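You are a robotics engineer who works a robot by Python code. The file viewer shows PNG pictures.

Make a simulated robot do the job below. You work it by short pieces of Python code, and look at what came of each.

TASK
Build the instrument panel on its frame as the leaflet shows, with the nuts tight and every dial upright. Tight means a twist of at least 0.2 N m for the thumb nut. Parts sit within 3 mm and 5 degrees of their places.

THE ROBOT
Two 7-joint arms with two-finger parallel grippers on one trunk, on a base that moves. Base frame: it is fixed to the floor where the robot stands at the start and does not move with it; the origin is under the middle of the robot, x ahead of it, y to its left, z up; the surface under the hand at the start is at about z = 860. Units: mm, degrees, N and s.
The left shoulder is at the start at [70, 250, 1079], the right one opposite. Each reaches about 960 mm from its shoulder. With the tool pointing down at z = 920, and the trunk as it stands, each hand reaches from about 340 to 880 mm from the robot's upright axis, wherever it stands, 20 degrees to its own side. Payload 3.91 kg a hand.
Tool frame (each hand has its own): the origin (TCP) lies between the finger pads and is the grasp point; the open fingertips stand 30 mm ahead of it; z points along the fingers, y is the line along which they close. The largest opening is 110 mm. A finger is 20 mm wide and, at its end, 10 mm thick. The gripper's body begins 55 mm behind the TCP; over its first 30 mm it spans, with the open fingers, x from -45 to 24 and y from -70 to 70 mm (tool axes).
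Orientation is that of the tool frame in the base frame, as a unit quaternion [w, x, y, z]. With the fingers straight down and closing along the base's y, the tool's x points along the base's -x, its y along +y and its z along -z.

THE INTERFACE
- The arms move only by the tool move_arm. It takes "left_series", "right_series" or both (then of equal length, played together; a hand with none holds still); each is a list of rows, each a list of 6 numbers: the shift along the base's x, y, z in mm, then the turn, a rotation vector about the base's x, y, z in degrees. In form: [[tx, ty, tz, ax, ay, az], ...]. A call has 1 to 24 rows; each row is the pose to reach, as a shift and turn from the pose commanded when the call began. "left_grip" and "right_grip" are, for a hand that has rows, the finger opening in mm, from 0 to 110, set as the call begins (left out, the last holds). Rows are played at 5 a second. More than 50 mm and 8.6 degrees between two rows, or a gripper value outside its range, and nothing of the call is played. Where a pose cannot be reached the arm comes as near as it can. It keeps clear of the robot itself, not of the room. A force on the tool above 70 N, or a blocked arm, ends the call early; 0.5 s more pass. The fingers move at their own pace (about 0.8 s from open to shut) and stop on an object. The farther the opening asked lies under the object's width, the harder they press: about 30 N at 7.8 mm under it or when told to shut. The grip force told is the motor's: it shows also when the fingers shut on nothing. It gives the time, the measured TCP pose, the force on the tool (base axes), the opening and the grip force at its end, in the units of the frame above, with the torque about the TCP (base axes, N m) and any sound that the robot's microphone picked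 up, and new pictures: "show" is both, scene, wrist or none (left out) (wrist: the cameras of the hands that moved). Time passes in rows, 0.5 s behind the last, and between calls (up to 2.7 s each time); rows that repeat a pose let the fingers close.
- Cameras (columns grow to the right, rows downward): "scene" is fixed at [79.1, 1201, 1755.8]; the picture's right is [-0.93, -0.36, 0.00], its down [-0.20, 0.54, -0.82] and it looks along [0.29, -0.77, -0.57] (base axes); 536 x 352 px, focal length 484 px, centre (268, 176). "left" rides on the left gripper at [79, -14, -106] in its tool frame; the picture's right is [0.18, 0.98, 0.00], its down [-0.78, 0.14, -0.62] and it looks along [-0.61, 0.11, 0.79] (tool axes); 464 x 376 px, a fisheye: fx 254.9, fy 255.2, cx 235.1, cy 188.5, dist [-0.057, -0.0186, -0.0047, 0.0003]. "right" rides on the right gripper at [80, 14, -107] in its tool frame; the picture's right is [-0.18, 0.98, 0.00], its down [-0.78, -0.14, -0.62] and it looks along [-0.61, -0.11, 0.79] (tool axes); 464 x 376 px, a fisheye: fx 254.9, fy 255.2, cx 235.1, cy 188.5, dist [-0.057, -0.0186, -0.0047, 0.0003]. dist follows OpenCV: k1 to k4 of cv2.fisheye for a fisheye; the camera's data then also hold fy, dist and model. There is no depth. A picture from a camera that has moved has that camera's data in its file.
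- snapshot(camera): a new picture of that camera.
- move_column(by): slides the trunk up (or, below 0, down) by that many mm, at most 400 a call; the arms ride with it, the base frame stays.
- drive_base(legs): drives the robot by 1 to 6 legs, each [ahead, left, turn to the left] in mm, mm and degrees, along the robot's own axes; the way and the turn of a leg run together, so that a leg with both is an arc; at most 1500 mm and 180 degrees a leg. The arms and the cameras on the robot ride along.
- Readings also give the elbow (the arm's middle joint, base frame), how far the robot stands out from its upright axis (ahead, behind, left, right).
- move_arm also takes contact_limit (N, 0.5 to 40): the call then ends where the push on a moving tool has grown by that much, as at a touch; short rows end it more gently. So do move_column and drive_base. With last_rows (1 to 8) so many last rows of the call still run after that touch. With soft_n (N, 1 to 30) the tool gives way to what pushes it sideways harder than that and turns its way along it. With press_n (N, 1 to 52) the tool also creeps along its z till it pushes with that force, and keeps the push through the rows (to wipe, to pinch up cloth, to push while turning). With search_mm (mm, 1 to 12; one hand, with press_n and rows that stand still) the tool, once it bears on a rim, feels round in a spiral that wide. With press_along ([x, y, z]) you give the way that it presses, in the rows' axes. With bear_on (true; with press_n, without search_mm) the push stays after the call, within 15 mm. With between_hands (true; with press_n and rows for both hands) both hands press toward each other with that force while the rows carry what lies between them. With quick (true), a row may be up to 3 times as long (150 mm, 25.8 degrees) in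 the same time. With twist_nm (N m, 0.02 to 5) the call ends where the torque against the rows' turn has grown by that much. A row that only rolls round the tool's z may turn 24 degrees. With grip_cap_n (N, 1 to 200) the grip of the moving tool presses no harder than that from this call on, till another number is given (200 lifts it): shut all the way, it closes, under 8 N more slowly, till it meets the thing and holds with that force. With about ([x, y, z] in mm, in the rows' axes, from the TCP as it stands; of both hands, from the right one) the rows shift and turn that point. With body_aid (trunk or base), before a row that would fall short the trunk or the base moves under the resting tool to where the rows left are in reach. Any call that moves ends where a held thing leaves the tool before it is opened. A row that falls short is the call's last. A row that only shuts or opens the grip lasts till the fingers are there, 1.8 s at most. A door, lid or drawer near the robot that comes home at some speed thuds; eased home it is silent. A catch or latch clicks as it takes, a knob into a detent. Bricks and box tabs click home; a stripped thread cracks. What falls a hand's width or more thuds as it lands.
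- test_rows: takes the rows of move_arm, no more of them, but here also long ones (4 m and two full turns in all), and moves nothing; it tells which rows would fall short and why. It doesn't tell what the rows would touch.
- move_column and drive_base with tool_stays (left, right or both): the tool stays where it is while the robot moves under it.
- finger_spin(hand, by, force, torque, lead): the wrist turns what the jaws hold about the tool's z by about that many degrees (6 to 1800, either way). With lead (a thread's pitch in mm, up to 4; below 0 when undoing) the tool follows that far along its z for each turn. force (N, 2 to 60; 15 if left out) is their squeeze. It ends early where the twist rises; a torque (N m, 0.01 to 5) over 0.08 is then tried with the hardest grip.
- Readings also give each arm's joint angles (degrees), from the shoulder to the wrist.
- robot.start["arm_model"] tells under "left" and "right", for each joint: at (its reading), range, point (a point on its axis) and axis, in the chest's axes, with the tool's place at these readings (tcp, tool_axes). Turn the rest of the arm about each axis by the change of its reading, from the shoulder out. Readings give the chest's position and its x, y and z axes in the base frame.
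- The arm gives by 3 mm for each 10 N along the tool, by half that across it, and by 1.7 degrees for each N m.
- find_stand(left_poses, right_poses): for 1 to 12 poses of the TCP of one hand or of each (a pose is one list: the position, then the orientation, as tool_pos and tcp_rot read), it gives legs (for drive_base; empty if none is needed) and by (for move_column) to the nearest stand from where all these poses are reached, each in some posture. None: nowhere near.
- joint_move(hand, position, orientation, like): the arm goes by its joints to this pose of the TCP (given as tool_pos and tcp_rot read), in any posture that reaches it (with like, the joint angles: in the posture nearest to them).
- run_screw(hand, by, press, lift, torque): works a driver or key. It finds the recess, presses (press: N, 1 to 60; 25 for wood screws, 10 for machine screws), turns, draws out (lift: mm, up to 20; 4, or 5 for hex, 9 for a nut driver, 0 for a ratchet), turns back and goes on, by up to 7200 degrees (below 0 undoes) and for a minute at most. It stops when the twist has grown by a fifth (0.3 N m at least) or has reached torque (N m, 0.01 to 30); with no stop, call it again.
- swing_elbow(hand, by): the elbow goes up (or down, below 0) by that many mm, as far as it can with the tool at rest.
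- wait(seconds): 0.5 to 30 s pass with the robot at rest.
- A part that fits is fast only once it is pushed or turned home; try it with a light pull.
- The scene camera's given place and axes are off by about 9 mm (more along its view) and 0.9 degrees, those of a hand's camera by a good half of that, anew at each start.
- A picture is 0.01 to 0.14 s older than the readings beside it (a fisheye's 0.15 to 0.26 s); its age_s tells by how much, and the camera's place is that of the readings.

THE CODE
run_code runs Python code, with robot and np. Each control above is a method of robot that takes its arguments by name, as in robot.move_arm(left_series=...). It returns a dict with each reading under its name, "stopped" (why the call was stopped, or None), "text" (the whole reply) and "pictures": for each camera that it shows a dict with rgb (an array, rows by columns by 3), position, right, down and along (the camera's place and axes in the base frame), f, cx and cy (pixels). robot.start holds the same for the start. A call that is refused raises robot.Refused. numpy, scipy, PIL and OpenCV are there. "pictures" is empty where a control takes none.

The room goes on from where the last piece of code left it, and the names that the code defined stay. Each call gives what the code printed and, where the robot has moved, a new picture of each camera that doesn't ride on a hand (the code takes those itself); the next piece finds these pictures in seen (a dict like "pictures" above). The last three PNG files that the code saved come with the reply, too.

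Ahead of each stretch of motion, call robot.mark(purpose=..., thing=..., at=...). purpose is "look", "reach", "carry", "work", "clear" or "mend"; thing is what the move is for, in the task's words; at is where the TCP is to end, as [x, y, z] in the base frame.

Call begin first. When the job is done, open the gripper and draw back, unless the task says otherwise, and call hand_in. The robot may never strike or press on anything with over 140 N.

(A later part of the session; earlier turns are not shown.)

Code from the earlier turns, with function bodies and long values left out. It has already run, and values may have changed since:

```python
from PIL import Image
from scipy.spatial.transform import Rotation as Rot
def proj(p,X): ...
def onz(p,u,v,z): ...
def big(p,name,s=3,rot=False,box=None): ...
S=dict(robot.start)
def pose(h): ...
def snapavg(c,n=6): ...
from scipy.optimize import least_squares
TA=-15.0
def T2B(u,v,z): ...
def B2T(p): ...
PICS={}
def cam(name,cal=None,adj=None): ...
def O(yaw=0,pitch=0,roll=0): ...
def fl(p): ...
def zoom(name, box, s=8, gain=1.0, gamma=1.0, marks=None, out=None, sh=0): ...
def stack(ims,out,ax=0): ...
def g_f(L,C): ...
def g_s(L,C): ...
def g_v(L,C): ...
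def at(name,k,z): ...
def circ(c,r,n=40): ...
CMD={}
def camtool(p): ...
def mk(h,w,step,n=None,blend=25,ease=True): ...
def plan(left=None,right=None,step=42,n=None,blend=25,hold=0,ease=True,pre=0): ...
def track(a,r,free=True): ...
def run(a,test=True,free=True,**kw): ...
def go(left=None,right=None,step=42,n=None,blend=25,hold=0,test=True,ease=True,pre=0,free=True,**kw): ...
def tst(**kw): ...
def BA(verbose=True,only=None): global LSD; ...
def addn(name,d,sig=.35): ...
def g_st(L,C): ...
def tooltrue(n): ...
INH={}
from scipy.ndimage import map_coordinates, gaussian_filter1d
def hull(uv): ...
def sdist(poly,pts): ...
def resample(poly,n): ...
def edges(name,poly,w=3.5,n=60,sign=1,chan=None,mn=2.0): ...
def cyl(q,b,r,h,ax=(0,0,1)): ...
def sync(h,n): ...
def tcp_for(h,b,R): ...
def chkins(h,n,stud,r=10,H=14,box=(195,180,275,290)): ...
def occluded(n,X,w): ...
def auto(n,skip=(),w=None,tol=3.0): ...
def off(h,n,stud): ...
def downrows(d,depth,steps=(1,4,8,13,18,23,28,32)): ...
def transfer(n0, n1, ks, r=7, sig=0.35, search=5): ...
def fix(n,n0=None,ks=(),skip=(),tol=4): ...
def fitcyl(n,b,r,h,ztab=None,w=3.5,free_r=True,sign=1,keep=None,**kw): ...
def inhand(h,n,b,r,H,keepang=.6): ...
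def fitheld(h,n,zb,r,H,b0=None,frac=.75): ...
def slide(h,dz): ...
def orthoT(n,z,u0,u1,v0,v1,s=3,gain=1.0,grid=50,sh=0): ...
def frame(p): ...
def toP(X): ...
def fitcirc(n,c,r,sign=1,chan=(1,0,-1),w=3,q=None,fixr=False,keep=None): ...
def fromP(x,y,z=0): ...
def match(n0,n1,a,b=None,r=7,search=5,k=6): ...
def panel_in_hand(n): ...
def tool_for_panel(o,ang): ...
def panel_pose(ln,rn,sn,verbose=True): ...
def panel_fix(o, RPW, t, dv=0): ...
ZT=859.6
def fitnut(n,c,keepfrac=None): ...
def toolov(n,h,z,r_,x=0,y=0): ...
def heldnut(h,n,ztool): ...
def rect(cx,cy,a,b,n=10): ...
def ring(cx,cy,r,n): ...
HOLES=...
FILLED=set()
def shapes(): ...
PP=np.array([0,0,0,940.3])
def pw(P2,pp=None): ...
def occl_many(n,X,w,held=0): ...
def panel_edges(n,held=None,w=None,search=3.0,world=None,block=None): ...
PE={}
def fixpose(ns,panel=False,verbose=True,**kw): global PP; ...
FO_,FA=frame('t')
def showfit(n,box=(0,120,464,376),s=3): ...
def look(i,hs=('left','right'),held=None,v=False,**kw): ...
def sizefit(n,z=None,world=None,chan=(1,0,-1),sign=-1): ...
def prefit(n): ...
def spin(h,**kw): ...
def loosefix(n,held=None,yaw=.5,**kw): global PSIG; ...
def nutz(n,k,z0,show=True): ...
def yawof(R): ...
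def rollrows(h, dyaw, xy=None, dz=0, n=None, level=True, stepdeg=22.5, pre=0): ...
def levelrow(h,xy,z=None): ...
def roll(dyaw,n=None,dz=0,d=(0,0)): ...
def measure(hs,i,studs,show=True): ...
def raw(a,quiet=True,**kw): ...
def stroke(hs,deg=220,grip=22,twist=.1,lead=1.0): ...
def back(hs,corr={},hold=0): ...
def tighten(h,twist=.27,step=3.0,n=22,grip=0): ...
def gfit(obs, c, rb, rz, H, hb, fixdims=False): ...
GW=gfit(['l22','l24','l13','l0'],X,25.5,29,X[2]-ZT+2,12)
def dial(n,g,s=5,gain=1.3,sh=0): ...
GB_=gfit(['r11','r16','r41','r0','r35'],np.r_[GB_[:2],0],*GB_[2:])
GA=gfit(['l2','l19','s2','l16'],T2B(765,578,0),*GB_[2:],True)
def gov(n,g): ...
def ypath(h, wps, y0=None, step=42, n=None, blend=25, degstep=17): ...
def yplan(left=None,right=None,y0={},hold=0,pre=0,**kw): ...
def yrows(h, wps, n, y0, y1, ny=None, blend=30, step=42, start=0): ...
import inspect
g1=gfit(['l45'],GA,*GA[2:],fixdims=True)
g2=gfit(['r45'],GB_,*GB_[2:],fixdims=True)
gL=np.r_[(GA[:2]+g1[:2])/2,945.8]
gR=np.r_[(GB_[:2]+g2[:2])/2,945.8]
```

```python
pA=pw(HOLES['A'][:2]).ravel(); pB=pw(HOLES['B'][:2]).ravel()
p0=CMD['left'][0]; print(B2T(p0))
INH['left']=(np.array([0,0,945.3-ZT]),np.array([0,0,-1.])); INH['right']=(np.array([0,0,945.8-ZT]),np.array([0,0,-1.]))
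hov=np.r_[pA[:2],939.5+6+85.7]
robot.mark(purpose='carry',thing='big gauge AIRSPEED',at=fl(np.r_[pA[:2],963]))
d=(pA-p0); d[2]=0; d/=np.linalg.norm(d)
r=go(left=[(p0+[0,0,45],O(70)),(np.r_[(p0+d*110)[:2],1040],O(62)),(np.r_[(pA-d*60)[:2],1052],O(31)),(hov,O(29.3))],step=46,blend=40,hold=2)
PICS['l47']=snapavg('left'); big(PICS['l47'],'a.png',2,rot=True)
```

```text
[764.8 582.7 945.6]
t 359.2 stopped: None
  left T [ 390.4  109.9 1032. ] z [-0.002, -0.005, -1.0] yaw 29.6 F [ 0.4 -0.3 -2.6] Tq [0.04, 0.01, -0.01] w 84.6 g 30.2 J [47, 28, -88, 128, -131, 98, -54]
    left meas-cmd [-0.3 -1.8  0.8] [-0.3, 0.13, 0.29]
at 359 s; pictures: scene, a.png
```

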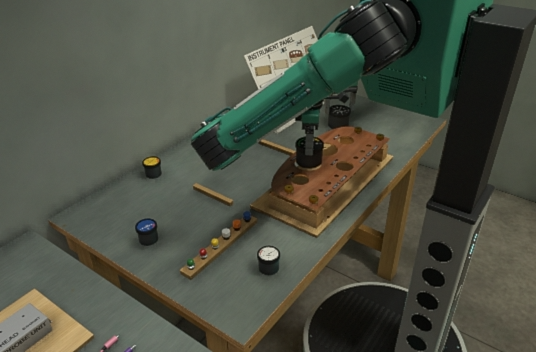

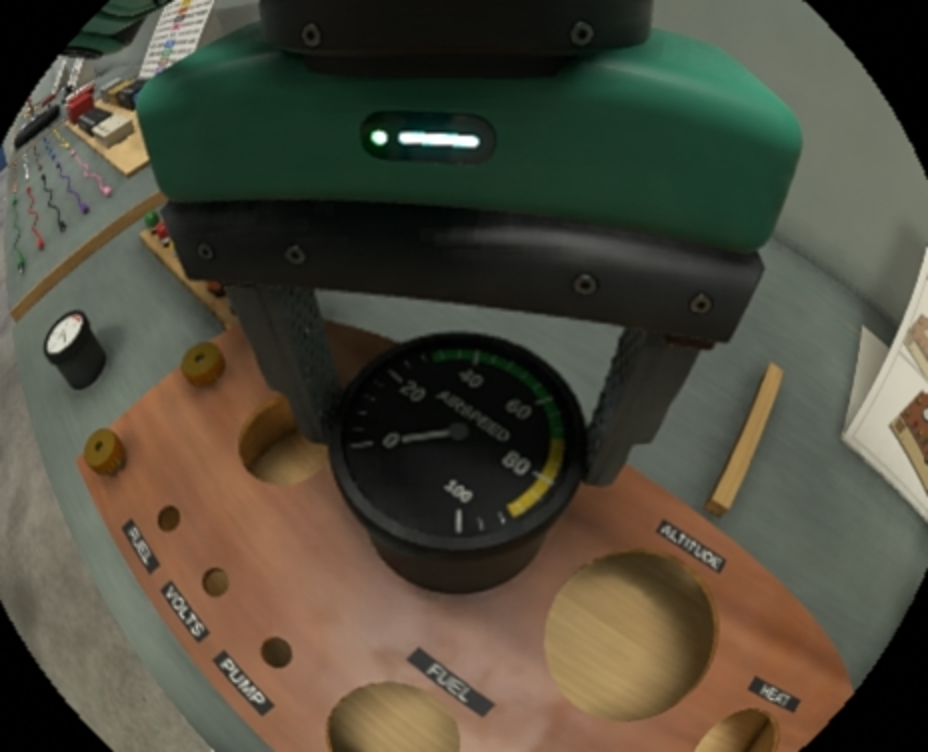

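```python
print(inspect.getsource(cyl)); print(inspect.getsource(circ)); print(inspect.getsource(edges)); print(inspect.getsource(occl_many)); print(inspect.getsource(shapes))
def gheld(h,n,g,zb,sz=.6,upd_=True):
    # gauge upright in the world, bottom about zb below the TCP
    rb,rz,H,hb=g[2:6]; q=cam(n); t,R=tooltrue(n); b0=t+R.apply([0,0,zb]); x=np.r_[b0,0]
    def polys(x): b=x[:3]; return cyl(q,b,rb,H-hb),cyl(q,b+[0,0,H-hb],rz,hb)
    for w in(4,2.5,2):
        p1,p2=polys(x); e1=edges(n,p1,w=w,n=90); e2=edges(n,p2,w=w,n=120)
        e1=e1[sdist(p2,e1)>2]; e2=e2[sdist(p1,e2)>2]
        c=proj(q,x[:3]+[0,0,H]); ey=proj(q,x[:3]+[0,0,H]+R.apply([0,rz,0]))-c
        e2=e2[np.abs((e2-c)@ey/(ey@ey))<.8]
        def f(y):
            p1,p2=polys(y); return np.r_[sdist(p1,e1)-y[3],sdist(p2,e2)-y[3],(y[2]-b0[2])/sz*.5,y[3]*1.]
        s=least_squares(f,x,loss='cauchy',f_scale=.4); x=s.x
    I=(R.inv().apply(x[:3]-t),R.inv().apply([0,0,1]))
    if upd_: INH[h]=I
    print(n,'held',np.round(I[0],2).tolist(),'bias %.2f med %.2f'%(x[3],np.median(np.abs(s.fun))),len(e1),len(e2)); return x[:3]
b=gheld('left','l46',GA,85.5); b=gheld('right','r46',GB_,85.8)
loosefix('l47',held=(44,22,87))
b=gheld('left','l47',GA,85.5); t,R=tooltrue('l47'); print('tcp true',B2T(t),yawof(R),B2T(R.apply([0,0,1]))*57.3,'bottom-hole',B2T(b-pA))
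q=cam('l47')
Image.fromarray(zoom('l47',(30,150,430,376),3,1.5,.8,[proj(q,pw(PE['l47'][:,:2])),proj(q,circ(b,39.4)),proj(q,circ(b+[0,0,63.4],42.5))])).save('a.png')
```

```text
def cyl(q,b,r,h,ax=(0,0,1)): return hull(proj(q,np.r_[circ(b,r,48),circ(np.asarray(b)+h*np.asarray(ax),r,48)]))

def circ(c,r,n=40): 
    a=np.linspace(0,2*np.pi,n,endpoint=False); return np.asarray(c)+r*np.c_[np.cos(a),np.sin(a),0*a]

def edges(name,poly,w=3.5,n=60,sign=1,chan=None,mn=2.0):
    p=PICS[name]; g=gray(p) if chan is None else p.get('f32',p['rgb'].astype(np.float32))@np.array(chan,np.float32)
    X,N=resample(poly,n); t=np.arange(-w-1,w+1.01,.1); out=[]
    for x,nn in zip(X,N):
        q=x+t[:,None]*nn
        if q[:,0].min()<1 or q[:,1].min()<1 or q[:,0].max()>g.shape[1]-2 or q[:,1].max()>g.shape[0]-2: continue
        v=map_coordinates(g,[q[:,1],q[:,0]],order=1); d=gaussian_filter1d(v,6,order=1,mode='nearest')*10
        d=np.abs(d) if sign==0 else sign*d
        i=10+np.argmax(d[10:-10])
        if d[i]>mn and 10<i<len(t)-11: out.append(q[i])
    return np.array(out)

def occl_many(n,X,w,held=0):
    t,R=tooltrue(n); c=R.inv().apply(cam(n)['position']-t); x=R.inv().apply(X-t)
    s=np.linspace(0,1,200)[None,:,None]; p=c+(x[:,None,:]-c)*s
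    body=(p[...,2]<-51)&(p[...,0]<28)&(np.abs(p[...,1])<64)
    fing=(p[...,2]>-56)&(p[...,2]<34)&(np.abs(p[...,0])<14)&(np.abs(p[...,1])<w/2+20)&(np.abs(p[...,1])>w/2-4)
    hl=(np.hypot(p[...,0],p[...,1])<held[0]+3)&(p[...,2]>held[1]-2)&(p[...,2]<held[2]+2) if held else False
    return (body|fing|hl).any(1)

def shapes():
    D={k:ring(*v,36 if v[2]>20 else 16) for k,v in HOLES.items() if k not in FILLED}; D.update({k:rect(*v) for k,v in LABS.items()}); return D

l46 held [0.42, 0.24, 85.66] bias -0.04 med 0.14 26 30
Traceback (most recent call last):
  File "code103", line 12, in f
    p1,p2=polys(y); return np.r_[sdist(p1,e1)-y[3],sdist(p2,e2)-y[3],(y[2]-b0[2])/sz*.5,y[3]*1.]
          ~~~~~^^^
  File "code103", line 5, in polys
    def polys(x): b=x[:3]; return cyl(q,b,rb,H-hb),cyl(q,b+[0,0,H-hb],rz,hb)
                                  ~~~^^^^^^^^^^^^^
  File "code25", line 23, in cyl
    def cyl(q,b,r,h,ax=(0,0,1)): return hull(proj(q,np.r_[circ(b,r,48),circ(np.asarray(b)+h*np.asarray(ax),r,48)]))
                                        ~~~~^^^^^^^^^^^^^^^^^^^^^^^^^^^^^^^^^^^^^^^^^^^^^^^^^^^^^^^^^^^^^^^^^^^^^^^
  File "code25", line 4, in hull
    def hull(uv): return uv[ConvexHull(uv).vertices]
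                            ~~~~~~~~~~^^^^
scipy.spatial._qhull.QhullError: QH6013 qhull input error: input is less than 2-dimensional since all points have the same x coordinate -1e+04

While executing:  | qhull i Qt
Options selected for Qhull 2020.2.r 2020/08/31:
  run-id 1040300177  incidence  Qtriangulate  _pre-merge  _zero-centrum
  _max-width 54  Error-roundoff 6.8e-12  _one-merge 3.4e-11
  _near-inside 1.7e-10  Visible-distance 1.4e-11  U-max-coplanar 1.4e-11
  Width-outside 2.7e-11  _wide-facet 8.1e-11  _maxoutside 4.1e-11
at 359 s; pictures: none, as the robot has not moved
```

```python
def gheld(h,n,g,zb,sz=.6,upd_=True,chan=None):
    rb,rz,H,hb=g[2:6]; q=cam(n); t,R=tooltrue(n); b0=t+R.apply([0,0,zb]); x=np.zeros(4)
    def polys(x): b=b0+x[:3]; return cyl(q,b,rb,H-hb),cyl(q,b+[0,0,H-hb],rz,hb)
    for w in(4,2.5,2):
        p1,p2=polys(x); e1=edges(n,p1,w=w,n=90,chan=chan); e2=edges(n,p2,w=w,n=120,chan=chan)
        e1=e1[sdist(p2,e1)>2]; e2=e2[sdist(p1,e2)>2]
        c=proj(q,b0+x[:3]+[0,0,H]); ey=proj(q,b0+x[:3]+[0,0,H]+R.apply([0,rz,0]))-c
        e2=e2[np.abs((e2-c)@ey/(ey@ey))<.8]
        def f(y):
            p1,p2=polys(y); return np.r_[sdist(p1,e1)-y[3],sdist(p2,e2)-y[3],y[2]/sz*.5,y[3]*1.]
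        s=least_squares(f,x,loss='cauchy',f_scale=.4,bounds=(-8,8)); x=s.x
    b=b0+x[:3]; I=(R.inv().apply(b-t),R.inv().apply([0,0,1]))
    if upd_: INH[h]=I
    print(n,'held',np.round(I[0],2).tolist(),'bias %.2f med %.2f'%(x[3],np.median(np.abs(s.fun))),len(e1),len(e2)); return b
b=gheld('left','l46',GA,85.5); b=gheld('right','r46',GB_,85.8)
loosefix('l47',held=(44,22,87))
b=gheld('left','l47',GA,85.5); t,R=tooltrue('l47'); print('tcp true',B2T(t),yawof(R),B2T(R.apply([0,0,1]))*57.3,'bottom-hole',B2T(b-pA))
q=cam('l47')
Image.fromarray(zoom('l47',(30,150,430,376),3,1.5,.8,[proj(q,pw(PE['l47'][:,:2])),proj(q,circ(b,39.4)),proj(q,circ(b+[0,0,63.4],42.5))])).save('a.png')
```

```text
l46 held [0.42, 0.24, 85.66] bias -0.04 med 0.14 26 30
r46 held [-0.04, -0.67, 90.38] bias 1.31 med 0.07 16 32
l47 edges 245 [] adj [-1.77, -1.06, 1.15, -0.21, 0.03, -0.03, -0.32, -0.15]
median res 0.39 PP [0.27, -0.98, 0.02, 939.49]
l47 held [0.25, 0.33, 85.83] bias 0.02 med 0.13 27 38
tcp true [ 390.4  109.5 1031.8] 29.72516651388705 [ -0.1  -0.4 -57.3] bottom-hole [-0.8 -2.6  6.5]
at 359 s; pictures: a.png
```

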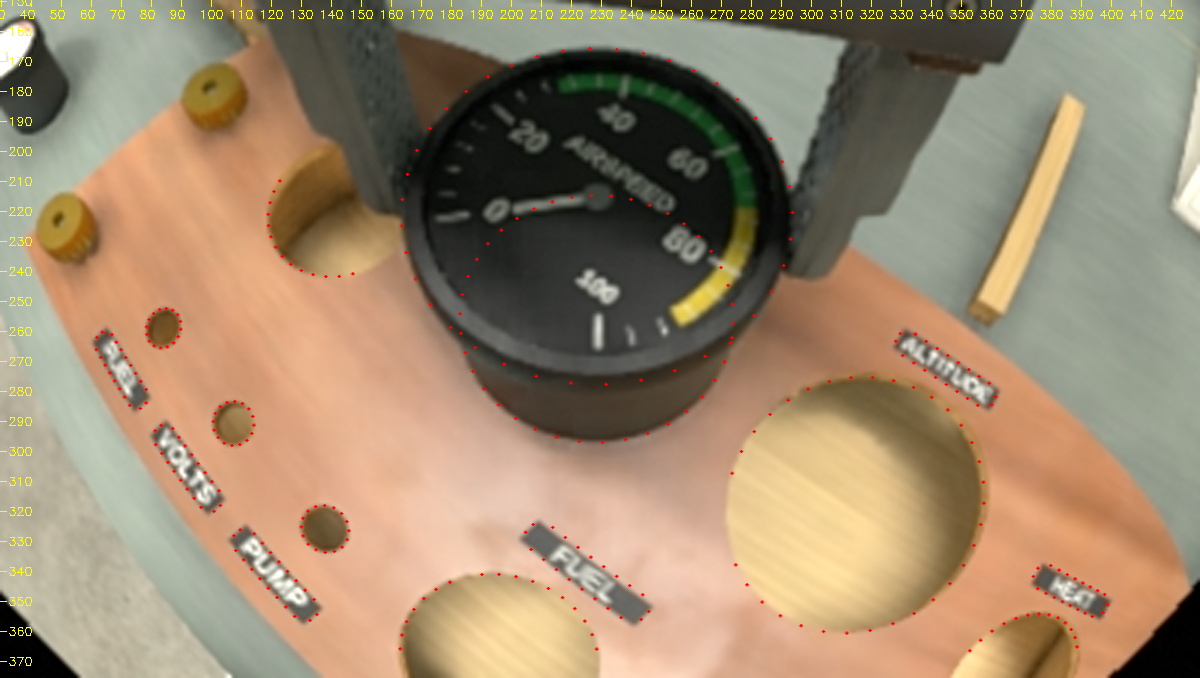

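```python
def dialang(n,c,ticks,a0,r0,r1,w=4,verbose=True):
    # c: centre of the dial face (base); ticks: angles (ccw, deg) from the dial's up; a0: guess of up in T
    q=cam(n); g=PICS[n]['f32'][...,2]; A=[]; 
    for tk in ticks:
        a=np.arange(-w-2,w+2.01,.1)+a0+tk; rr=np.linspace(r0,r1,7); th=np.radians(a+TA)
        P=np.asarray(c)+np.stack([rr[:,None]*np.cos(th),rr[:,None]*np.sin(th),0*rr[:,None]*th],-1); uv=proj(q,P.reshape(-1,3))
        v=map_coordinates(g,[uv[:,1],uv[:,0]],order=1).reshape(7,-1).mean(0); v=gaussian_filter1d(v,6,mode='nearest'); A.append(a[20+np.argmax(v[20:-20])]-tk)
    A=np.array(A); th=np.radians(np.array(ticks)+a0); M=np.c_[np.ones(len(A)),np.cos(th),np.sin(th)]; s=np.linalg.lstsq(M,A,rcond=None)[0]
    if verbose: print(n,'ticks',np.round(A,1).tolist(),'up %.2f'%s[0],'ecc',np.round(np.radians(s[1:])*(r0+r1)/2,2).tolist())
    return s[0]
TKA=[140,84,28,-28,-84,-140]; TKB=list(range(0,360,36))
dialang('l45',np.r_[g1[:2],ZT+62.5],TKA,40,28,32)
dialang('r45',np.r_[g2[:2],ZT+62.5],TKB,-74.7,28,32)
aA=dialang('l47',b+[0,0,62.5],TKA,0,28,32)
```

```text
l45 ticks [40.3, 40.2, 40.6, 40.6, 40.7, 39.9] up 40.36 ecc [0.15, 0.07]
r45 ticks [-74.4, -74.9, -74.8, -75.1, -74.9, -74.9, -74.6, -74.2, -73.6, -74.1] up -74.55 ecc [-0.23, -0.19]
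l47 ticks [-0.8, -0.3, -0.5, 0.3, 0.7, 0.2] up -0.08 ecc [0.07, -0.32]
at 359 s; pictures: none, as the robot has not moved
```

```python
def insrows(h,n,b,tgt,dyaw,depth,tilt=None,first=3,stepmax=12):
    # shift so that the held part's bottom b lies over tgt, level the tool, then go down by depth
    t,R=tooltrue(n); Rn=O(yawof(R)+dyaw) if tilt is None else tilt
    lev=np.degrees((Rn*R.inv()).as_rotvec()); lev[:2]*=.6
    Rn=Rot.from_rotvec(np.radians(lev))*R; d=(tgt-Rn.apply(INH[h][0]))-t; d[2]=0
    zs=[1,first]; 
    while zs[-1]<depth-1: zs.append(min(depth,zs[-1]+min(stepmax,max(3,zs[-1]*.7))))
    zs[-1]=depth
    CMD[h]=(t,R); print('shift',B2T(d),'turn',np.round(lev,2).tolist())
    return [fl([d[0],d[1],-z]+list(lev)) for z in zs]
rows=insrows('left','l47',b,pA,-.42,6.5+54.4+2,first=2.5)
print(len(rows))
robot.mark(purpose='carry',thing='big gauge AIRSPEED',at=fl(np.r_[pA[:2],971]))
r=raw(dict(left_series=rows),quiet=False,contact_limit=9)
PICS['l48']=snapavg('left'); big(PICS['l48'],'a.png',2,rot=True)
```

```text
shift [0.7 2.3 0. ] turn [0.2, -0.14, -0.42]
9
t 362.9 stopped: stopped in row 9 (left hand): the force on the tool changed by as much as was asked; the commanded pose now lies on the row's line, as far along as the tool got
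  left T [391.  112.4 971. ] z [0.003, -0.003, -1.0] yaw 29.2 F [-0.2 -2.6 -1.1] Tq [-0.22, -0.18, 0.08] w 84.6 g 30.5 J [44, 28, -92, 122, -137, 91, -57]
  !! ['heard: snap', "stopped in row 9 (left hand): the force on the tool changed by as much as was asked; the commanded pose now lies on the row's line, as far along as the tool got"]
at 363 s; pictures: scene, a.png
```

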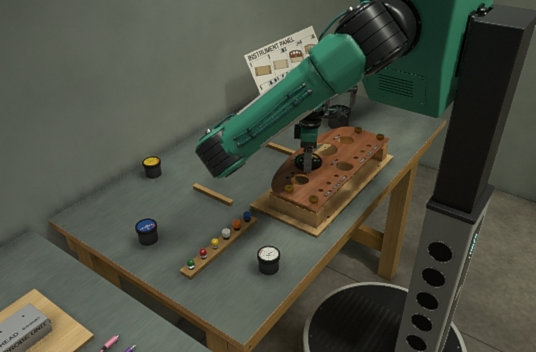

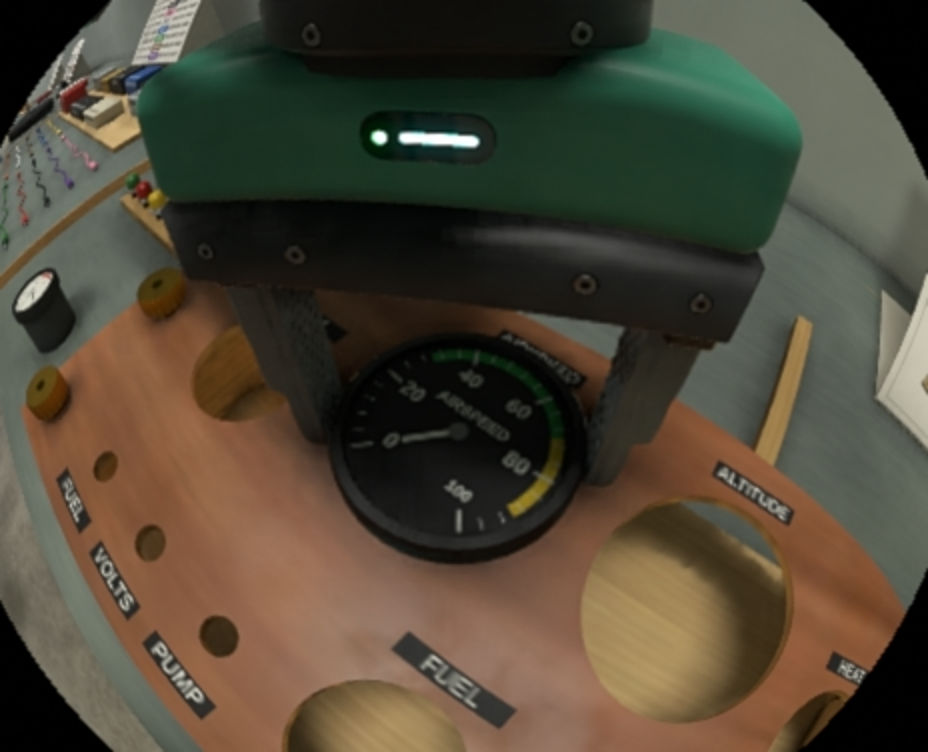

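```python
FILLED.add('A')
loosefix('l48',held=(44,22,33))
t,R=tooltrue('l48'); b=t+R.apply(INH['left'][0]); top=t+R.apply(INH['left'][0]-[0,0,63.4])
print('tcp',B2T(t),yawof(R),'top-hole',B2T(top-pA))
dialang('l48',top-[0,0,1],TKA,0,28,32)
Image.fromarray(zoom('l48',(130,150,330,300),6,2.2,.8,[proj(cam('l48'),circ(pA,42.5,30))])).save('a.png')
```

```text
l48 edges 222 [] adj [-0.38, -1.53, -0.4, -0.14, -0.06, 0.08, -0.33, -0.24]
median res 0.33 PP [0.27, -0.98, 0.02, 939.49]
tcp [391.5 111.5 972.3] 29.194468778425236 top-hole [ 0.6 -0.1 10.4]
l48 ticks [-0.4, -0.7, -1.5, -0.7, -0.1, 0.2] up -0.49 ecc [-0.31, -0.22]
at 363 s; pictures: a.png
```

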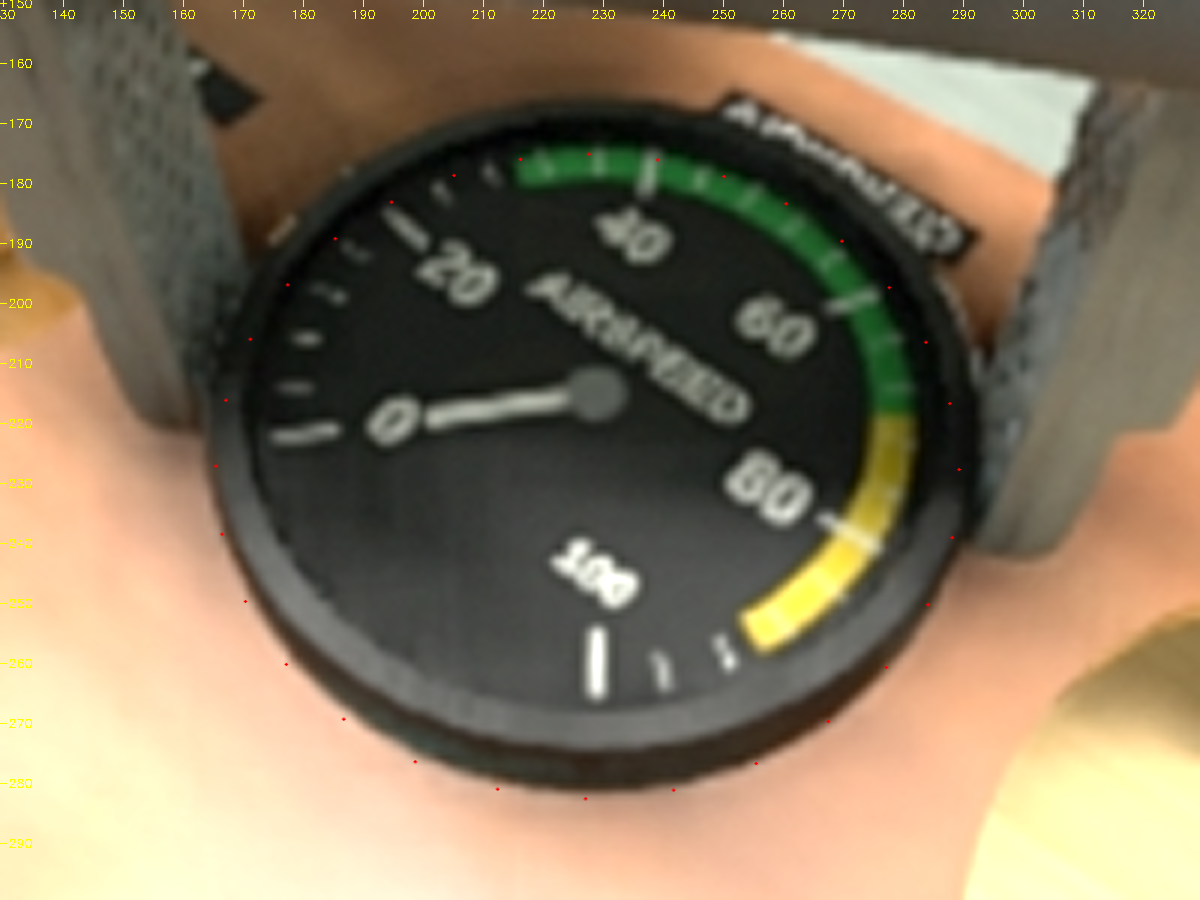

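```python
robot.mark(purpose='work',thing='big gauge AIRSPEED',at=fl(np.r_[pA[:2],970]))
r=raw(dict(left_series=[[0.]*6]*3),quiet=False,press_n=14)
PICS['l49']=snapavg('left')
loosefix('l49',held=(44,22,33))
t,R=tooltrue('l49'); top=t+R.apply(INH['left'][0]-[0,0,63.4])
print('tcp',B2T(t),yawof(R),'top-hole',B2T(top-pA))
dialang('l49',top-[0,0,1],TKA,0,28,32)
Image.fromarray(zoom('l49',(130,150,330,300),6,2.2,.8,[proj(cam('l49'),circ(pA,42.5,30))])).save('a.png')
```

```text
t 363.7 stopped: None
  left T [391.  112.4 971. ] z [0.003, -0.003, -1.0] yaw 29.2 F [-0.  -1.1 12.9] Tq [0.32, 0.31, 0.04] w 84.6 g 30.0 J [44, 28, -92, 122, -137, 91, -58]
l49 edges 220 [] adj [-0.37, -1.55, -0.35, -0.1, -0.06, 0.07, -0.35, -0.25]
median res 0.37 PP [0.27, -0.98, 0.02, 939.49]
tcp [391.5 111.5 972.3] 29.186381257360427 top-hole [ 0.6 -0.1 10.4]
l49 ticks [-0.4, -0.7, -1.4, -0.7, -0.1, 0.1] up -0.49 ecc [-0.28, -0.2]
at 364 s; pictures: scene, a.png
```

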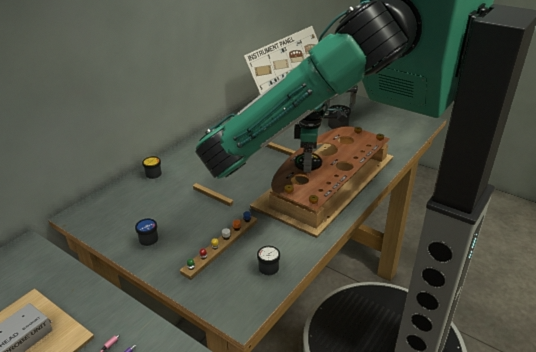

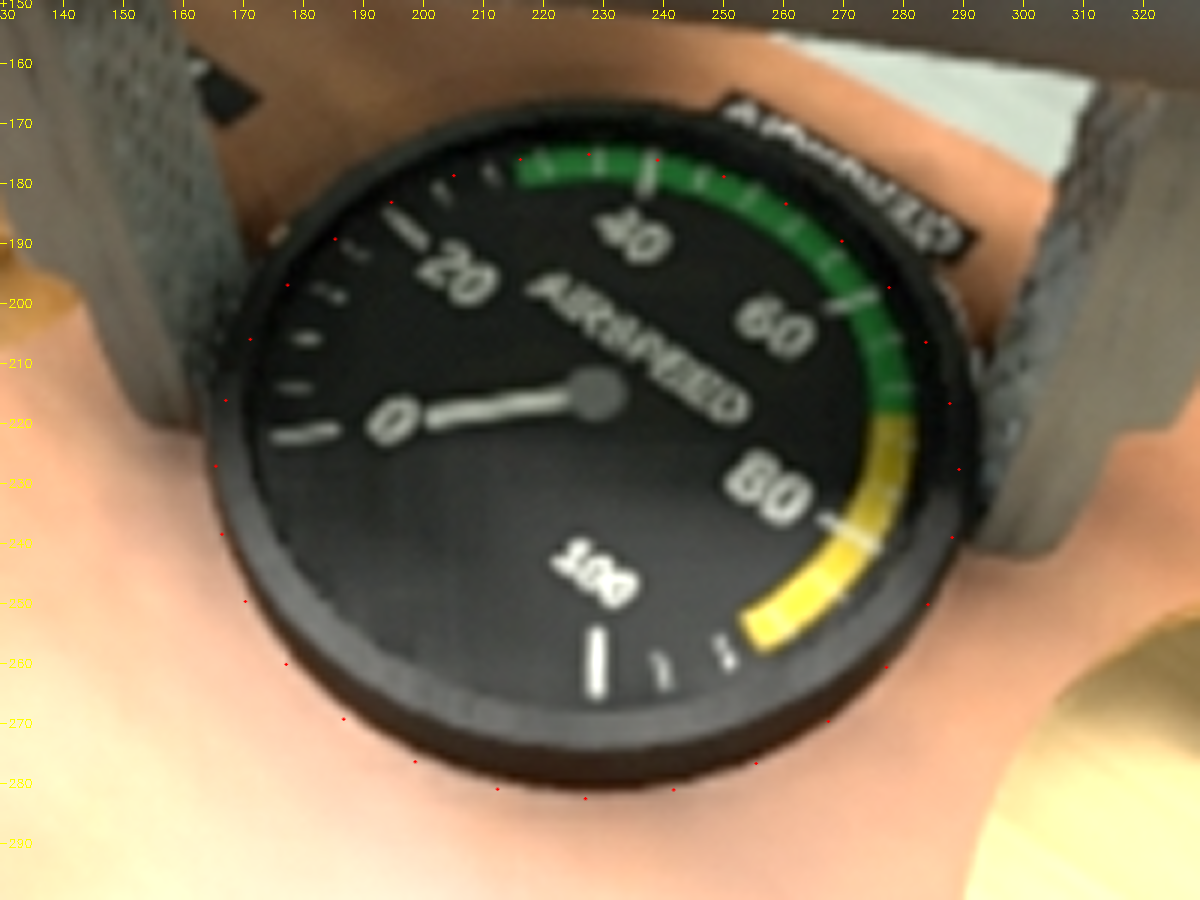

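```python
robot.mark(purpose='clear',thing='big gauge AIRSPEED',at=fl(pose('left')[0]+[0,0,35]))
r=raw(dict(left_series=[[0.]*6]),quiet=False,left_grip=96)
CMD['left']=(pose('left')[0],O(29.3))
pl=CMD['left'][0]; pr=CMD['right'][0]
hW=np.r_[GW[:2],985]; hov=np.r_[pB[:2],939.5+6+85.8]
dl=hW-pl; dl[2]=0; dl/=np.linalg.norm(dl); d=pB-pr; d[2]=0; d/=np.linalg.norm(d)
a=plan(left=[(pl+[0,0,42],O(29.3)),(np.r_[(hW-dl*90)[:2],1010],O(72)),(hW,O(81))],
       right=[(pr+[0,0,50],O(-40)),(np.r_[(pr+d*60)[:2],1045],O(-25)),(np.r_[(pB-d*50)[:2],1050],O(30)),(hov,O(34.05))],step=44,blend=35,hold=2)
print(len(a['left_series']),robot.test_rows(**a)['text'])
robot.mark(purpose='carry',thing='big gauge ALTITUDE',at=fl(np.r_[pB[:2],971]))
r=run(a)
PICS['l50']=snapavg('left'); PICS['r50']=snapavg('right'); big(PICS['l50'],'a.png',2,rot=True); big(PICS['r50'],'b.png',2,rot=True)
```

```text
t 365.2 stopped: None
  left T [390.9 112.2 971. ] z [0.003, -0.003, -1.0] yaw 29.2 F [-0.   0.4  0.4] Tq [0.01, -0.02, 0.01] w 95.7 g 0.1 J [44, 28, -92, 122, -137, 91, -57]
15 every row is in reach
t 369.0 stopped: None
  left T [279.  475.5 981.8] z [-0.004, 0.001, -1.0] yaw 80.8 F [ 0.3 -0.4  0.1] Tq [0.0, 0.02, -0.04] w 95.7 g 0.0 J [25, 92, -88, 135, -143, 50, -35]
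  right T [ 391.1   12.6 1032.2] z [0.001, -0.002, -1.0] yaw 33.9 F [-0.4 -0.2 -1.8] Tq [-0.01, 0.02, -0.04] w 85.2 g 29.5 J [46, 28, -86, 128, -132, 99, -118]
    left meas-cmd [-0.6  1.3 -3.2] [0.07, 0.25, -0.24]
    right meas-cmd [1.2 0.9 0.9] [-0.1, -0.05, -0.16]
at 369 s; pictures: scene, a.png, b.png
```

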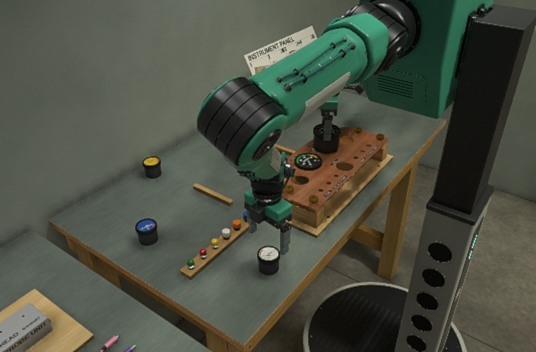

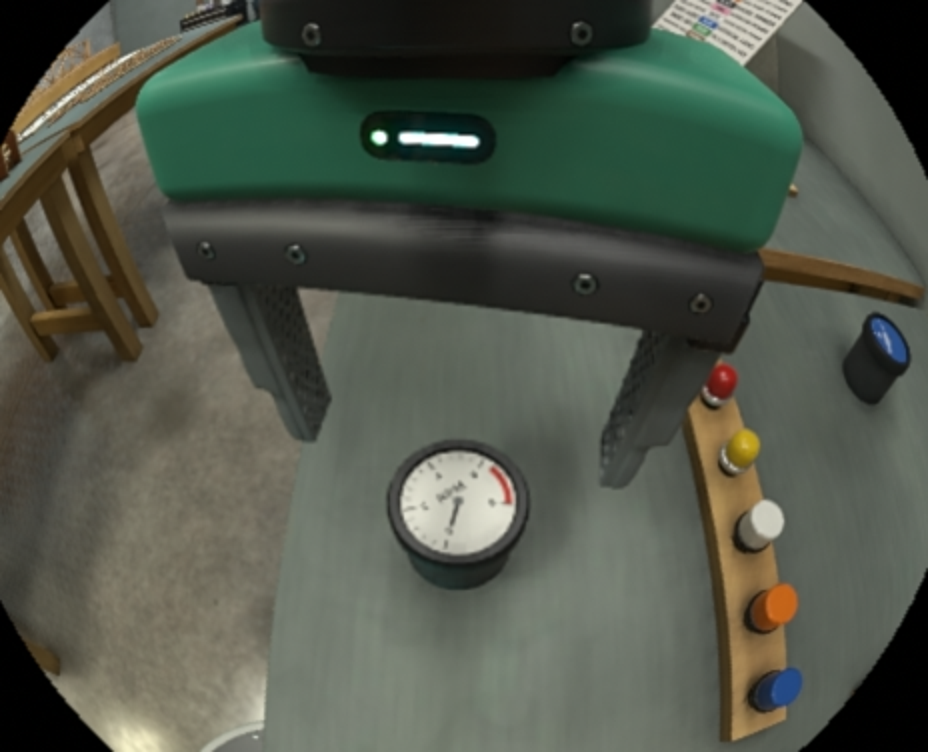

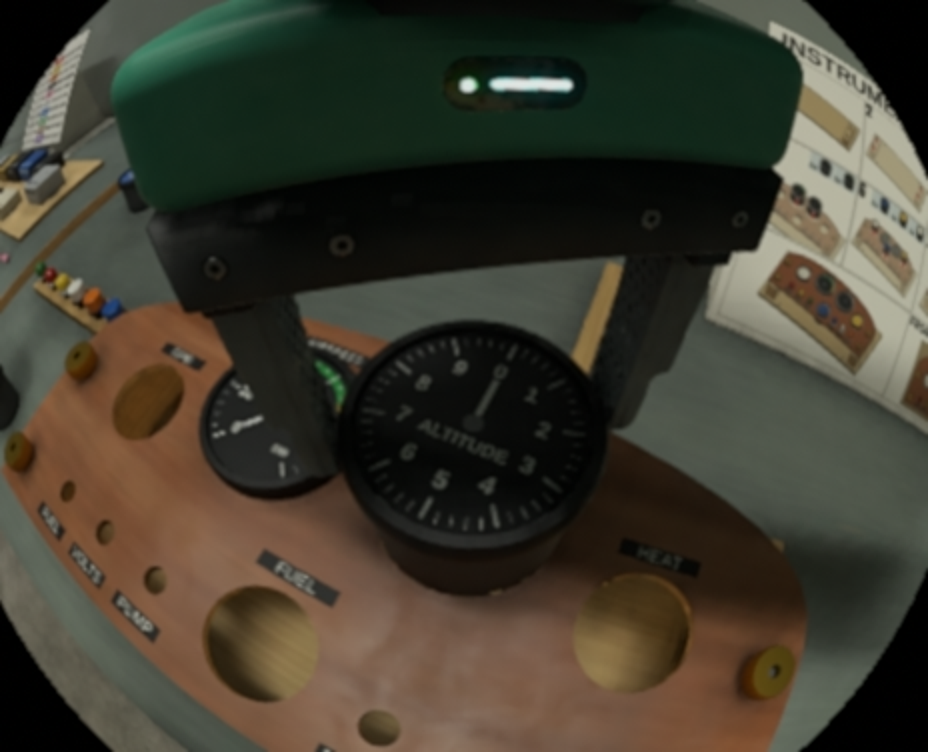

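```python
def blocker(items):
    # items: (centre base xyz, r, h) upright cylinders that hide panel features
    def f(c,X):
        s=np.linspace(0,1,400)[None,:,None]**.35; p=c+(X[:,None,:]-c)*s; o=np.zeros(len(X),bool)
        for b,r_,h_ in items: o|=((np.hypot(p[...,0]-b[0],p[...,1]-b[1])<r_+2)&(p[...,2]<b[2]+h_+1)).any(1)
        return o
    return f
BLK=[(pA,42.5,10)]
loosefix('r50',held=(44,22,87),block=blocker(BLK))
b=gheld('right','r50',GB_,85.8,sz=.3); t,R=tooltrue('r50'); print('tcp true',B2T(t),yawof(R),B2T(R.apply([0,0,1]))*57.3,'bottom-hole',B2T(b-pB))
b2=gheld('right','r50',GB_,85.8,sz=.3,upd_=False,chan=[1,0,0])
aB=dialang('r50',b+[0,0,62.5],TKB,0,28,32)
q=cam('r50')
Image.fromarray(zoom('r50',(20,150,420,376),3,1.9,.8,[proj(q,pw(PE['r50'][:,:2])),proj(q,circ(b,39.4)),proj(q,circ(b+[0,0,63.4],42.5))])).save('a.png')
```

```text
r50 edges 255 [] adj [0.34, 2.32, 1.84, -0.4, 0.0, 0.06, -0.33, -0.22]
median res 0.42 PP [0.27, -0.98, 0.02, 939.49]
r50 held [2.93, 0.14, 85.83] bias -0.01 med 0.17 23 41
tcp true [ 390.8   12.9 1033.6] 33.96512663656401 [  0.1  -0.5 -57.3] bottom-hole [-1.4 -1.1  8.3]
r50 held [2.93, 0.13, 85.83] bias -0.01 med 0.18 24 42
r50 ticks [-1.1, -1.4, -1.5, -1.8, -2.3, -2.3, -2.0, -1.3, -0.7, -0.8] up -1.52 ecc [0.33, -0.18]
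at 369 s; pictures: a.png
```

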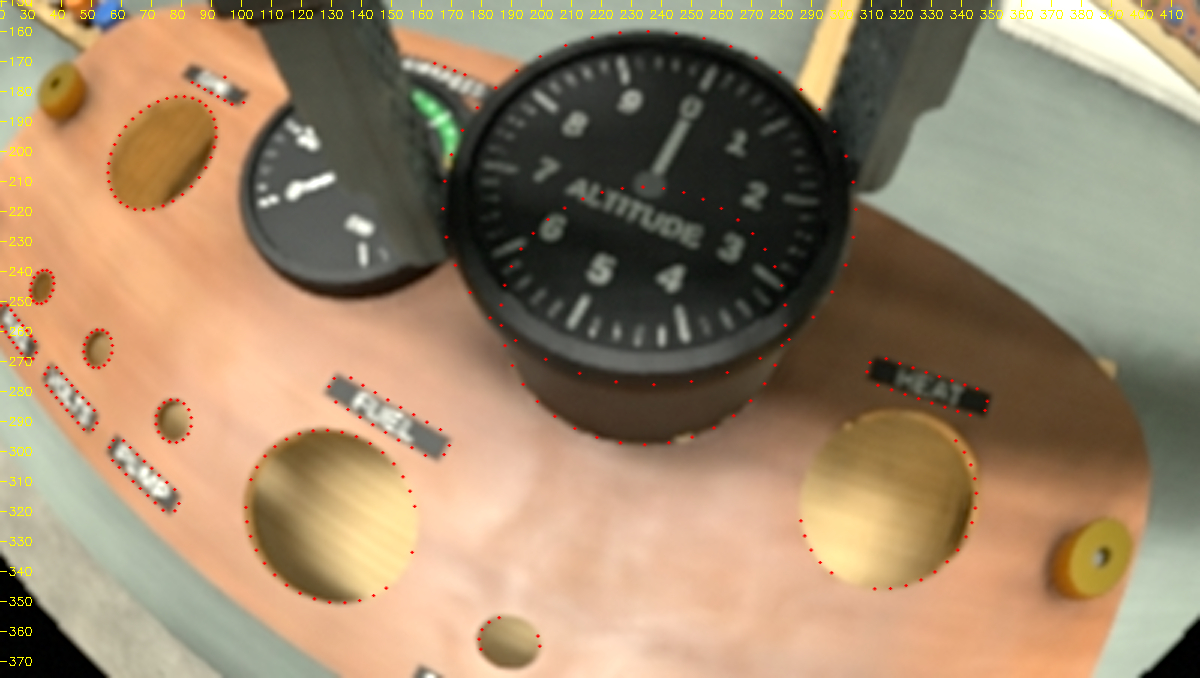

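```python
rows=insrows('right','r50',b,pB,1.0,8.3+53.4+3,first=3.5)
robot.mark(purpose='carry',thing='big gauge ALTITUDE',at=fl(np.r_[pB[:2],971]))
r=raw(dict(right_series=rows),quiet=False,contact_limit=14)
PICS['r51']=snapavg('right'); FILLED.add('B')
loosefix('r51',held=(44,22,33),block=blocker(BLK))
t,R=tooltrue('r51'); top=t+R.apply(INH['right'][0]-[0,0,63.4])
print('tcp',B2T(t),yawof(R),'top-hole',B2T(top-pB))
dialang('r51',top-[0,0,1],TKB,0,28,32)
Image.fromarray(zoom('r51',(60,130,400,340),3,2.2,.8,[proj(cam('r51'),circ(pB,42.5,30))])).save('a.png')
```

```text
shift [1.4 0.7 0. ] turn [0.32, -0.02, 1.0]
t 372.9 stopped: stopped in row 9 (right hand): the force on the tool changed by as much as was asked; the commanded pose now lies on the row's line, as far along as the tool got
  right T [392.8  13.  972.3] z [0.001, -0.002, -1.0] yaw 35.0 F [-0.9  1.2 -0.8] Tq [0.06, -0.14, -0.09] w 85.2 g 30.0 J [43, 28, -90, 121, -137, 92, -122]
  !! ['heard: snap', "stopped in row 9 (right hand): the force on the tool changed by as much as was asked; the commanded pose now lies on the row's line, as far along as the tool got"]
r51 edges 184 [] adj [-0.61, 0.21, 0.73, -0.11, -0.07, 0.13, -0.46, -0.06]
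median res 0.46 PP [0.27, -0.98, 0.02, 939.49]
tcp [392.1  13.1 973.1] 35.005379296731824 top-hole [-0.1 -0.3 11.2]
r51 ticks [-1.0, -1.5, -1.3, -1.0, -0.8, -0.3, 0.1, 0.5, 0.6, -0.2] up -0.49 ecc [-0.16, -0.47]
at 373 s; pictures: scene, a.png
```

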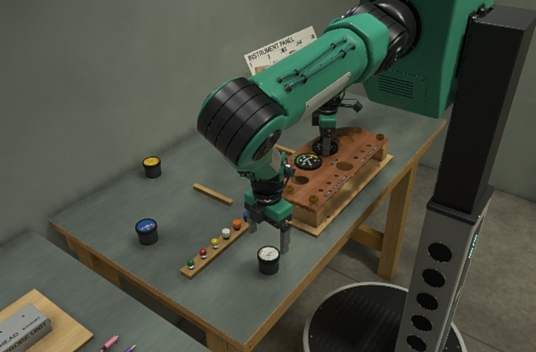

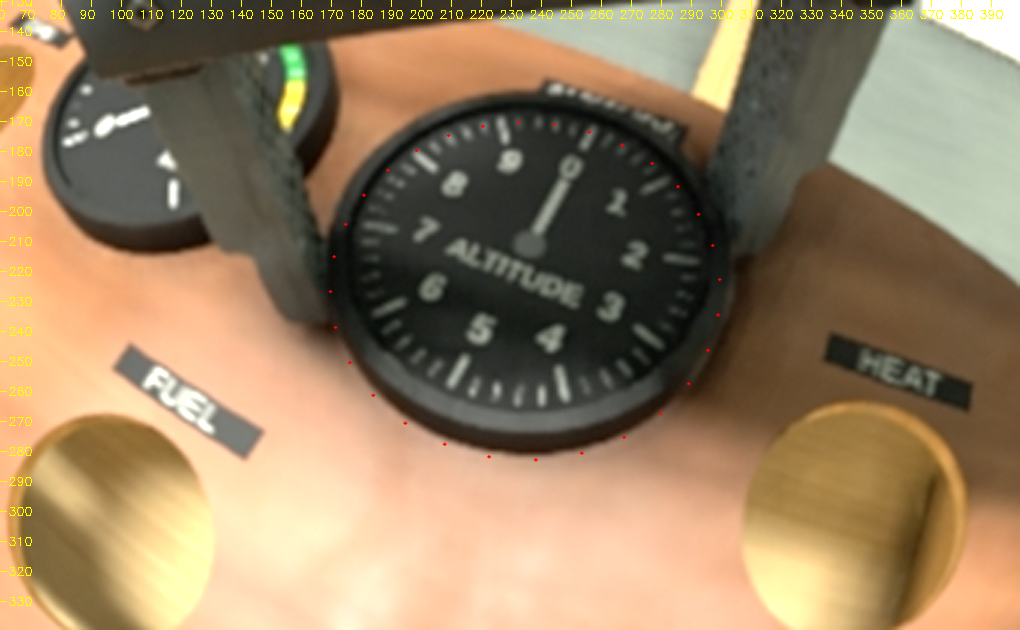

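```python
def seatfit(ns,c,rz,ztop,zlow,held=None,w=None):
    x=np.array([0,0,0,0,0,0.])
    def poly(q,y): return cyl(q,np.r_[c[:2]+y[:2],c[2]+zlow+y[3]],rz+y[2],ztop+y[4]-zlow-y[3])
    for ww in(3,2):
        E={}
        for n in ns:
            q=cam(n); e=edges(n,poly(q,x),w=ww,n=120,chan=[1,0,0],mn=6)
            P=np.array([onz(q,u,v,c[2]+5) for u,v in e]) if 0 else None
            # drop edge points hidden by the hand
            ring_=circ(c+[0,0,5],rz,180); uv=proj(q,ring_); oc=occl_many(n,ring_,w or S[q['cam']+'_width'],held[n] if held else 0)
            j=np.argmin(np.linalg.norm(e[:,None]-uv[None],axis=2),1); E[n]=e[~oc[j]]
        f=lambda y: np.r_[np.concatenate([sdist(poly(cam(n),y),E[n])-y[5] for n in ns]),y[:2]/.5*.4,y[2]/.2*.4,y[5]/.3*.4+.3,y[3:5]*.02]
        s=least_squares(f,x,loss='cauchy',f_scale=.4,bounds=(-8,8)); x=s.x
    print('dxy',B2T(np.r_[x[:2],0])[:2],'r %.2f low %.2f top %.2f bias %.2f'%(rz+x[2],zlow+x[3],ztop+x[4],x[5]),[len(E[n]) for n in ns],'med %.2f'%np.median(np.abs(s.fun)))
    return x,E
x,E=seatfit(['r50','r51'],pA,42.4,10,0.5,held={'r50':(44,22,87),'r51':(44,22,33)})
ims=[zoom(n,bx,6,2.0,.8,[E[n],proj(cam(n),circ(pA,42.4,24))]) for n,bx in(('r50',(90,165,190,260)),('r51',(68,130,168,225)))]
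stack(ims,'a.png',1)
```

```text
dxy [1.4 0.6] r 43.23 low 0.16 top 8.57 bias -0.23 [44, 35] med 0.07
at 373 s; pictures: a.png
```

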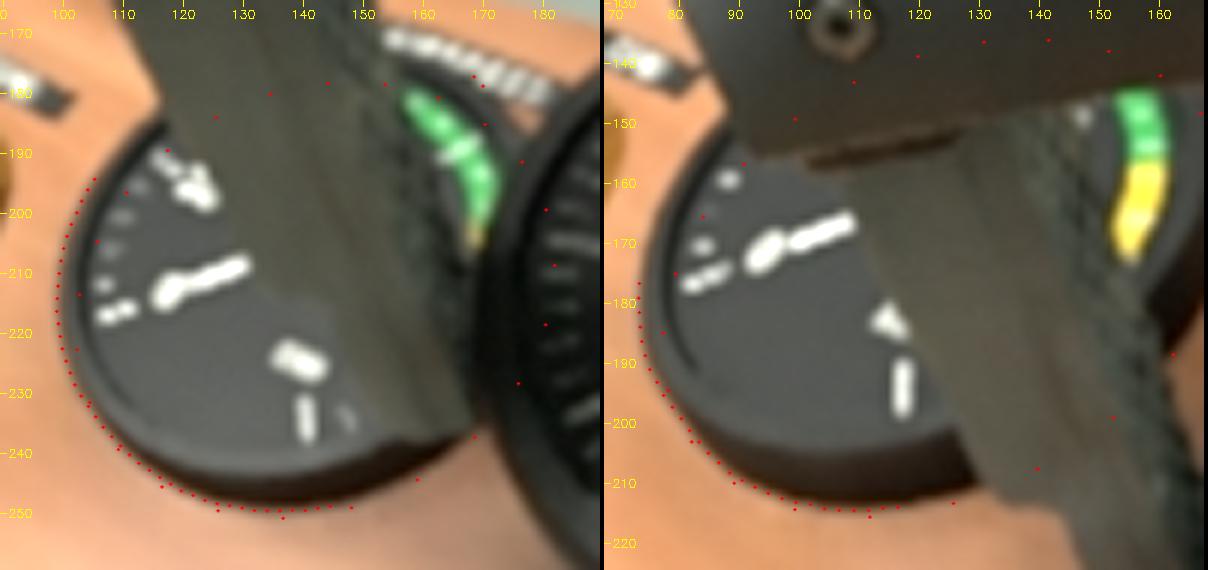

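```python
g=gfit(['l50'],GW,*GW[2:],fixdims=True); print(B2T(np.r_[GW[:2],0]))
stack([dial('l50',g,7,1.0,1.0),gov('l50',g)],'a.png',1)
def dialang(n,c,ticks,a0,r0,r1,w=4,verbose=True,sign=1,ch=2):
    q=cam(n); g=sign*PICS[n]['f32'][...,ch]; A=[]
    for tk in ticks:
        a=np.arange(-w-2,w+2.01,.1)+a0+tk; rr=np.linspace(r0,r1,7); th=np.radians(a+TA)
        P=np.asarray(c)+np.stack([rr[:,None]*np.cos(th),rr[:,None]*np.sin(th),0*rr[:,None]*th],-1); uv=proj(q,P.reshape(-1,3))
        v=map_coordinates(g,[uv[:,1],uv[:,0]],order=1).reshape(7,-1).mean(0); v=gaussian_filter1d(v,6,mode='nearest'); A.append(a[20+np.argmax(v[20:-20])]-tk)
    A=np.array(A); th=np.radians(np.array(ticks)+a0); M=np.c_[np.ones(len(A)),np.cos(th),np.sin(th)]; s=np.linalg.lstsq(M,A,rcond=None)[0]
    if verbose: print(n,'ticks',np.round(A,1).tolist(),'up %.2f'%s[0],'ecc',np.round(np.radians(s[1:])*(r0+r1)/2,2).tolist())
    return s[0]
```

```text
[280.6 472.3] rb,rz,H,hb [25.6, 29.2, 49.85, 8.45] med 0.11
[279.7 474.2   0. ]
at 373 s; pictures: a.png
```

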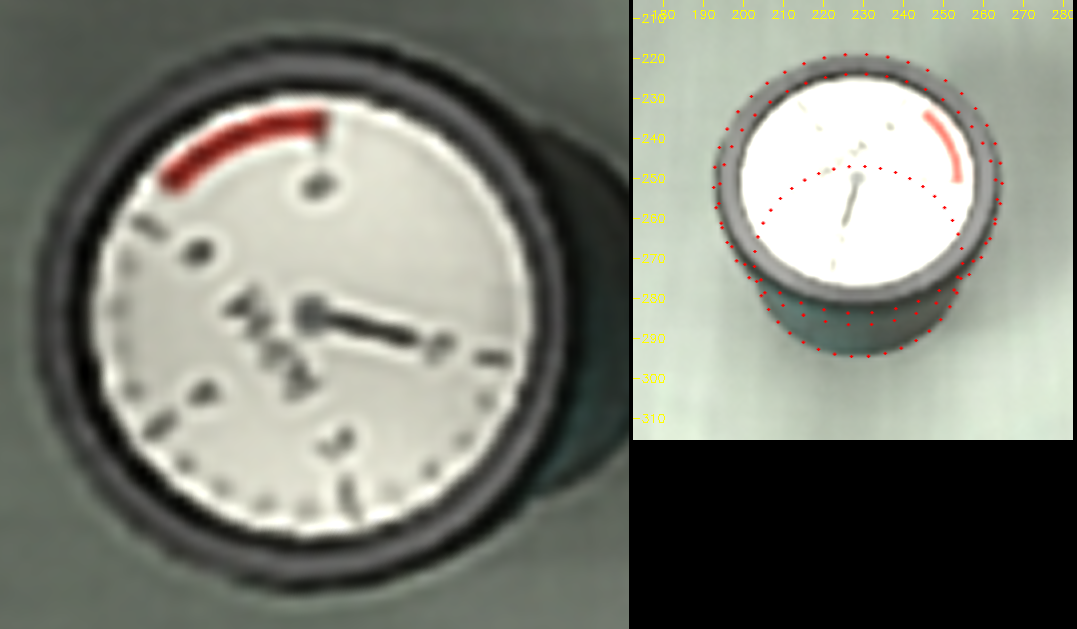

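```python
GW[:2]=(GW[:2]+g[:2])/2; TKW=[130,65,0,-65,-130]
dialang('l50',np.r_[g[:2],ZT+49],TKW,126.5,17.5,20,sign=-1,ch=1)
robot.mark(purpose='clear',thing='big gauge ALTITUDE',at=fl(T2B(420,-380,1060)))
r=raw(dict(right_series=[[0.]*6]),quiet=False,right_grip=96)
CMD['right']=(pose('right')[0],O(35)); pr=CMD['right'][0]
pl=pose('left')[0]; CMD['left']=(.6*pl+.4*CMD['left'][0],CMD['left'][1])
gL=np.r_[GW[:2],933.2]
aR=plan(right=[(pr+[0,0,55],O(35)),(T2B(405,-180,1055),O(18)),(T2B(420,-380,1060),O(0))],step=46,blend=40)
n=len(aR['right_series']); aL=plan(left=[(gL,O(81))],n=4,pre=n-4)
robot.mark(purpose='reach',thing='small white gauge RPM',at=fl(gL))
r=run({**aL,**aR},left_grip=76)
print(S['chest position'] if 'chest position' in S else [k for k in S if 'chest' in k])
```

```text
l50 ticks [126.2, 125.7, 125.6, 127.3, 128.7] up 126.82 ecc [0.52, -0.04]
t 374.0 stopped: None
  right T [392.1  12.8 972.4] z [-0.001, -0.003, -1.0] yaw 35.0 F [-0.9 -0.  -0.8] Tq [0.01, -0.02, -0.03] w 96.2 g 0.1 J [43, 28, -90, 121, -137, 92, -123]
t 377.4 stopped: None
  left T [280.7 473.1 932.7] z [-0.004, 0.001, -1.0] yaw 80.7 F [-0.3 -0.1 -0.8] Tq [0.02, 0.01, 0.02] w 75.7 g 0.1 J [23, 86, -89, 128, -147, 48, -33]
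  right T [ 420.9 -379.7 1059.7] z [0.004, 0.001, -1.0] yaw 0.3 F [ 0.  -0.1 -0.5] Tq [0.04, -0.01, -0.02] w 96.2 g 0.2 J [41, 90, -74, 127, -112, 64, -138]
    left meas-cmd [ 0.6 -0.2 -0.5] [0.07, 0.25, -0.34]
    right meas-cmd [ 0.9  0.3 -0.3] [0.03, -0.23, 0.3]
[90.3, 39.0, 1429.6]
at 377 s; pictures: scene
```

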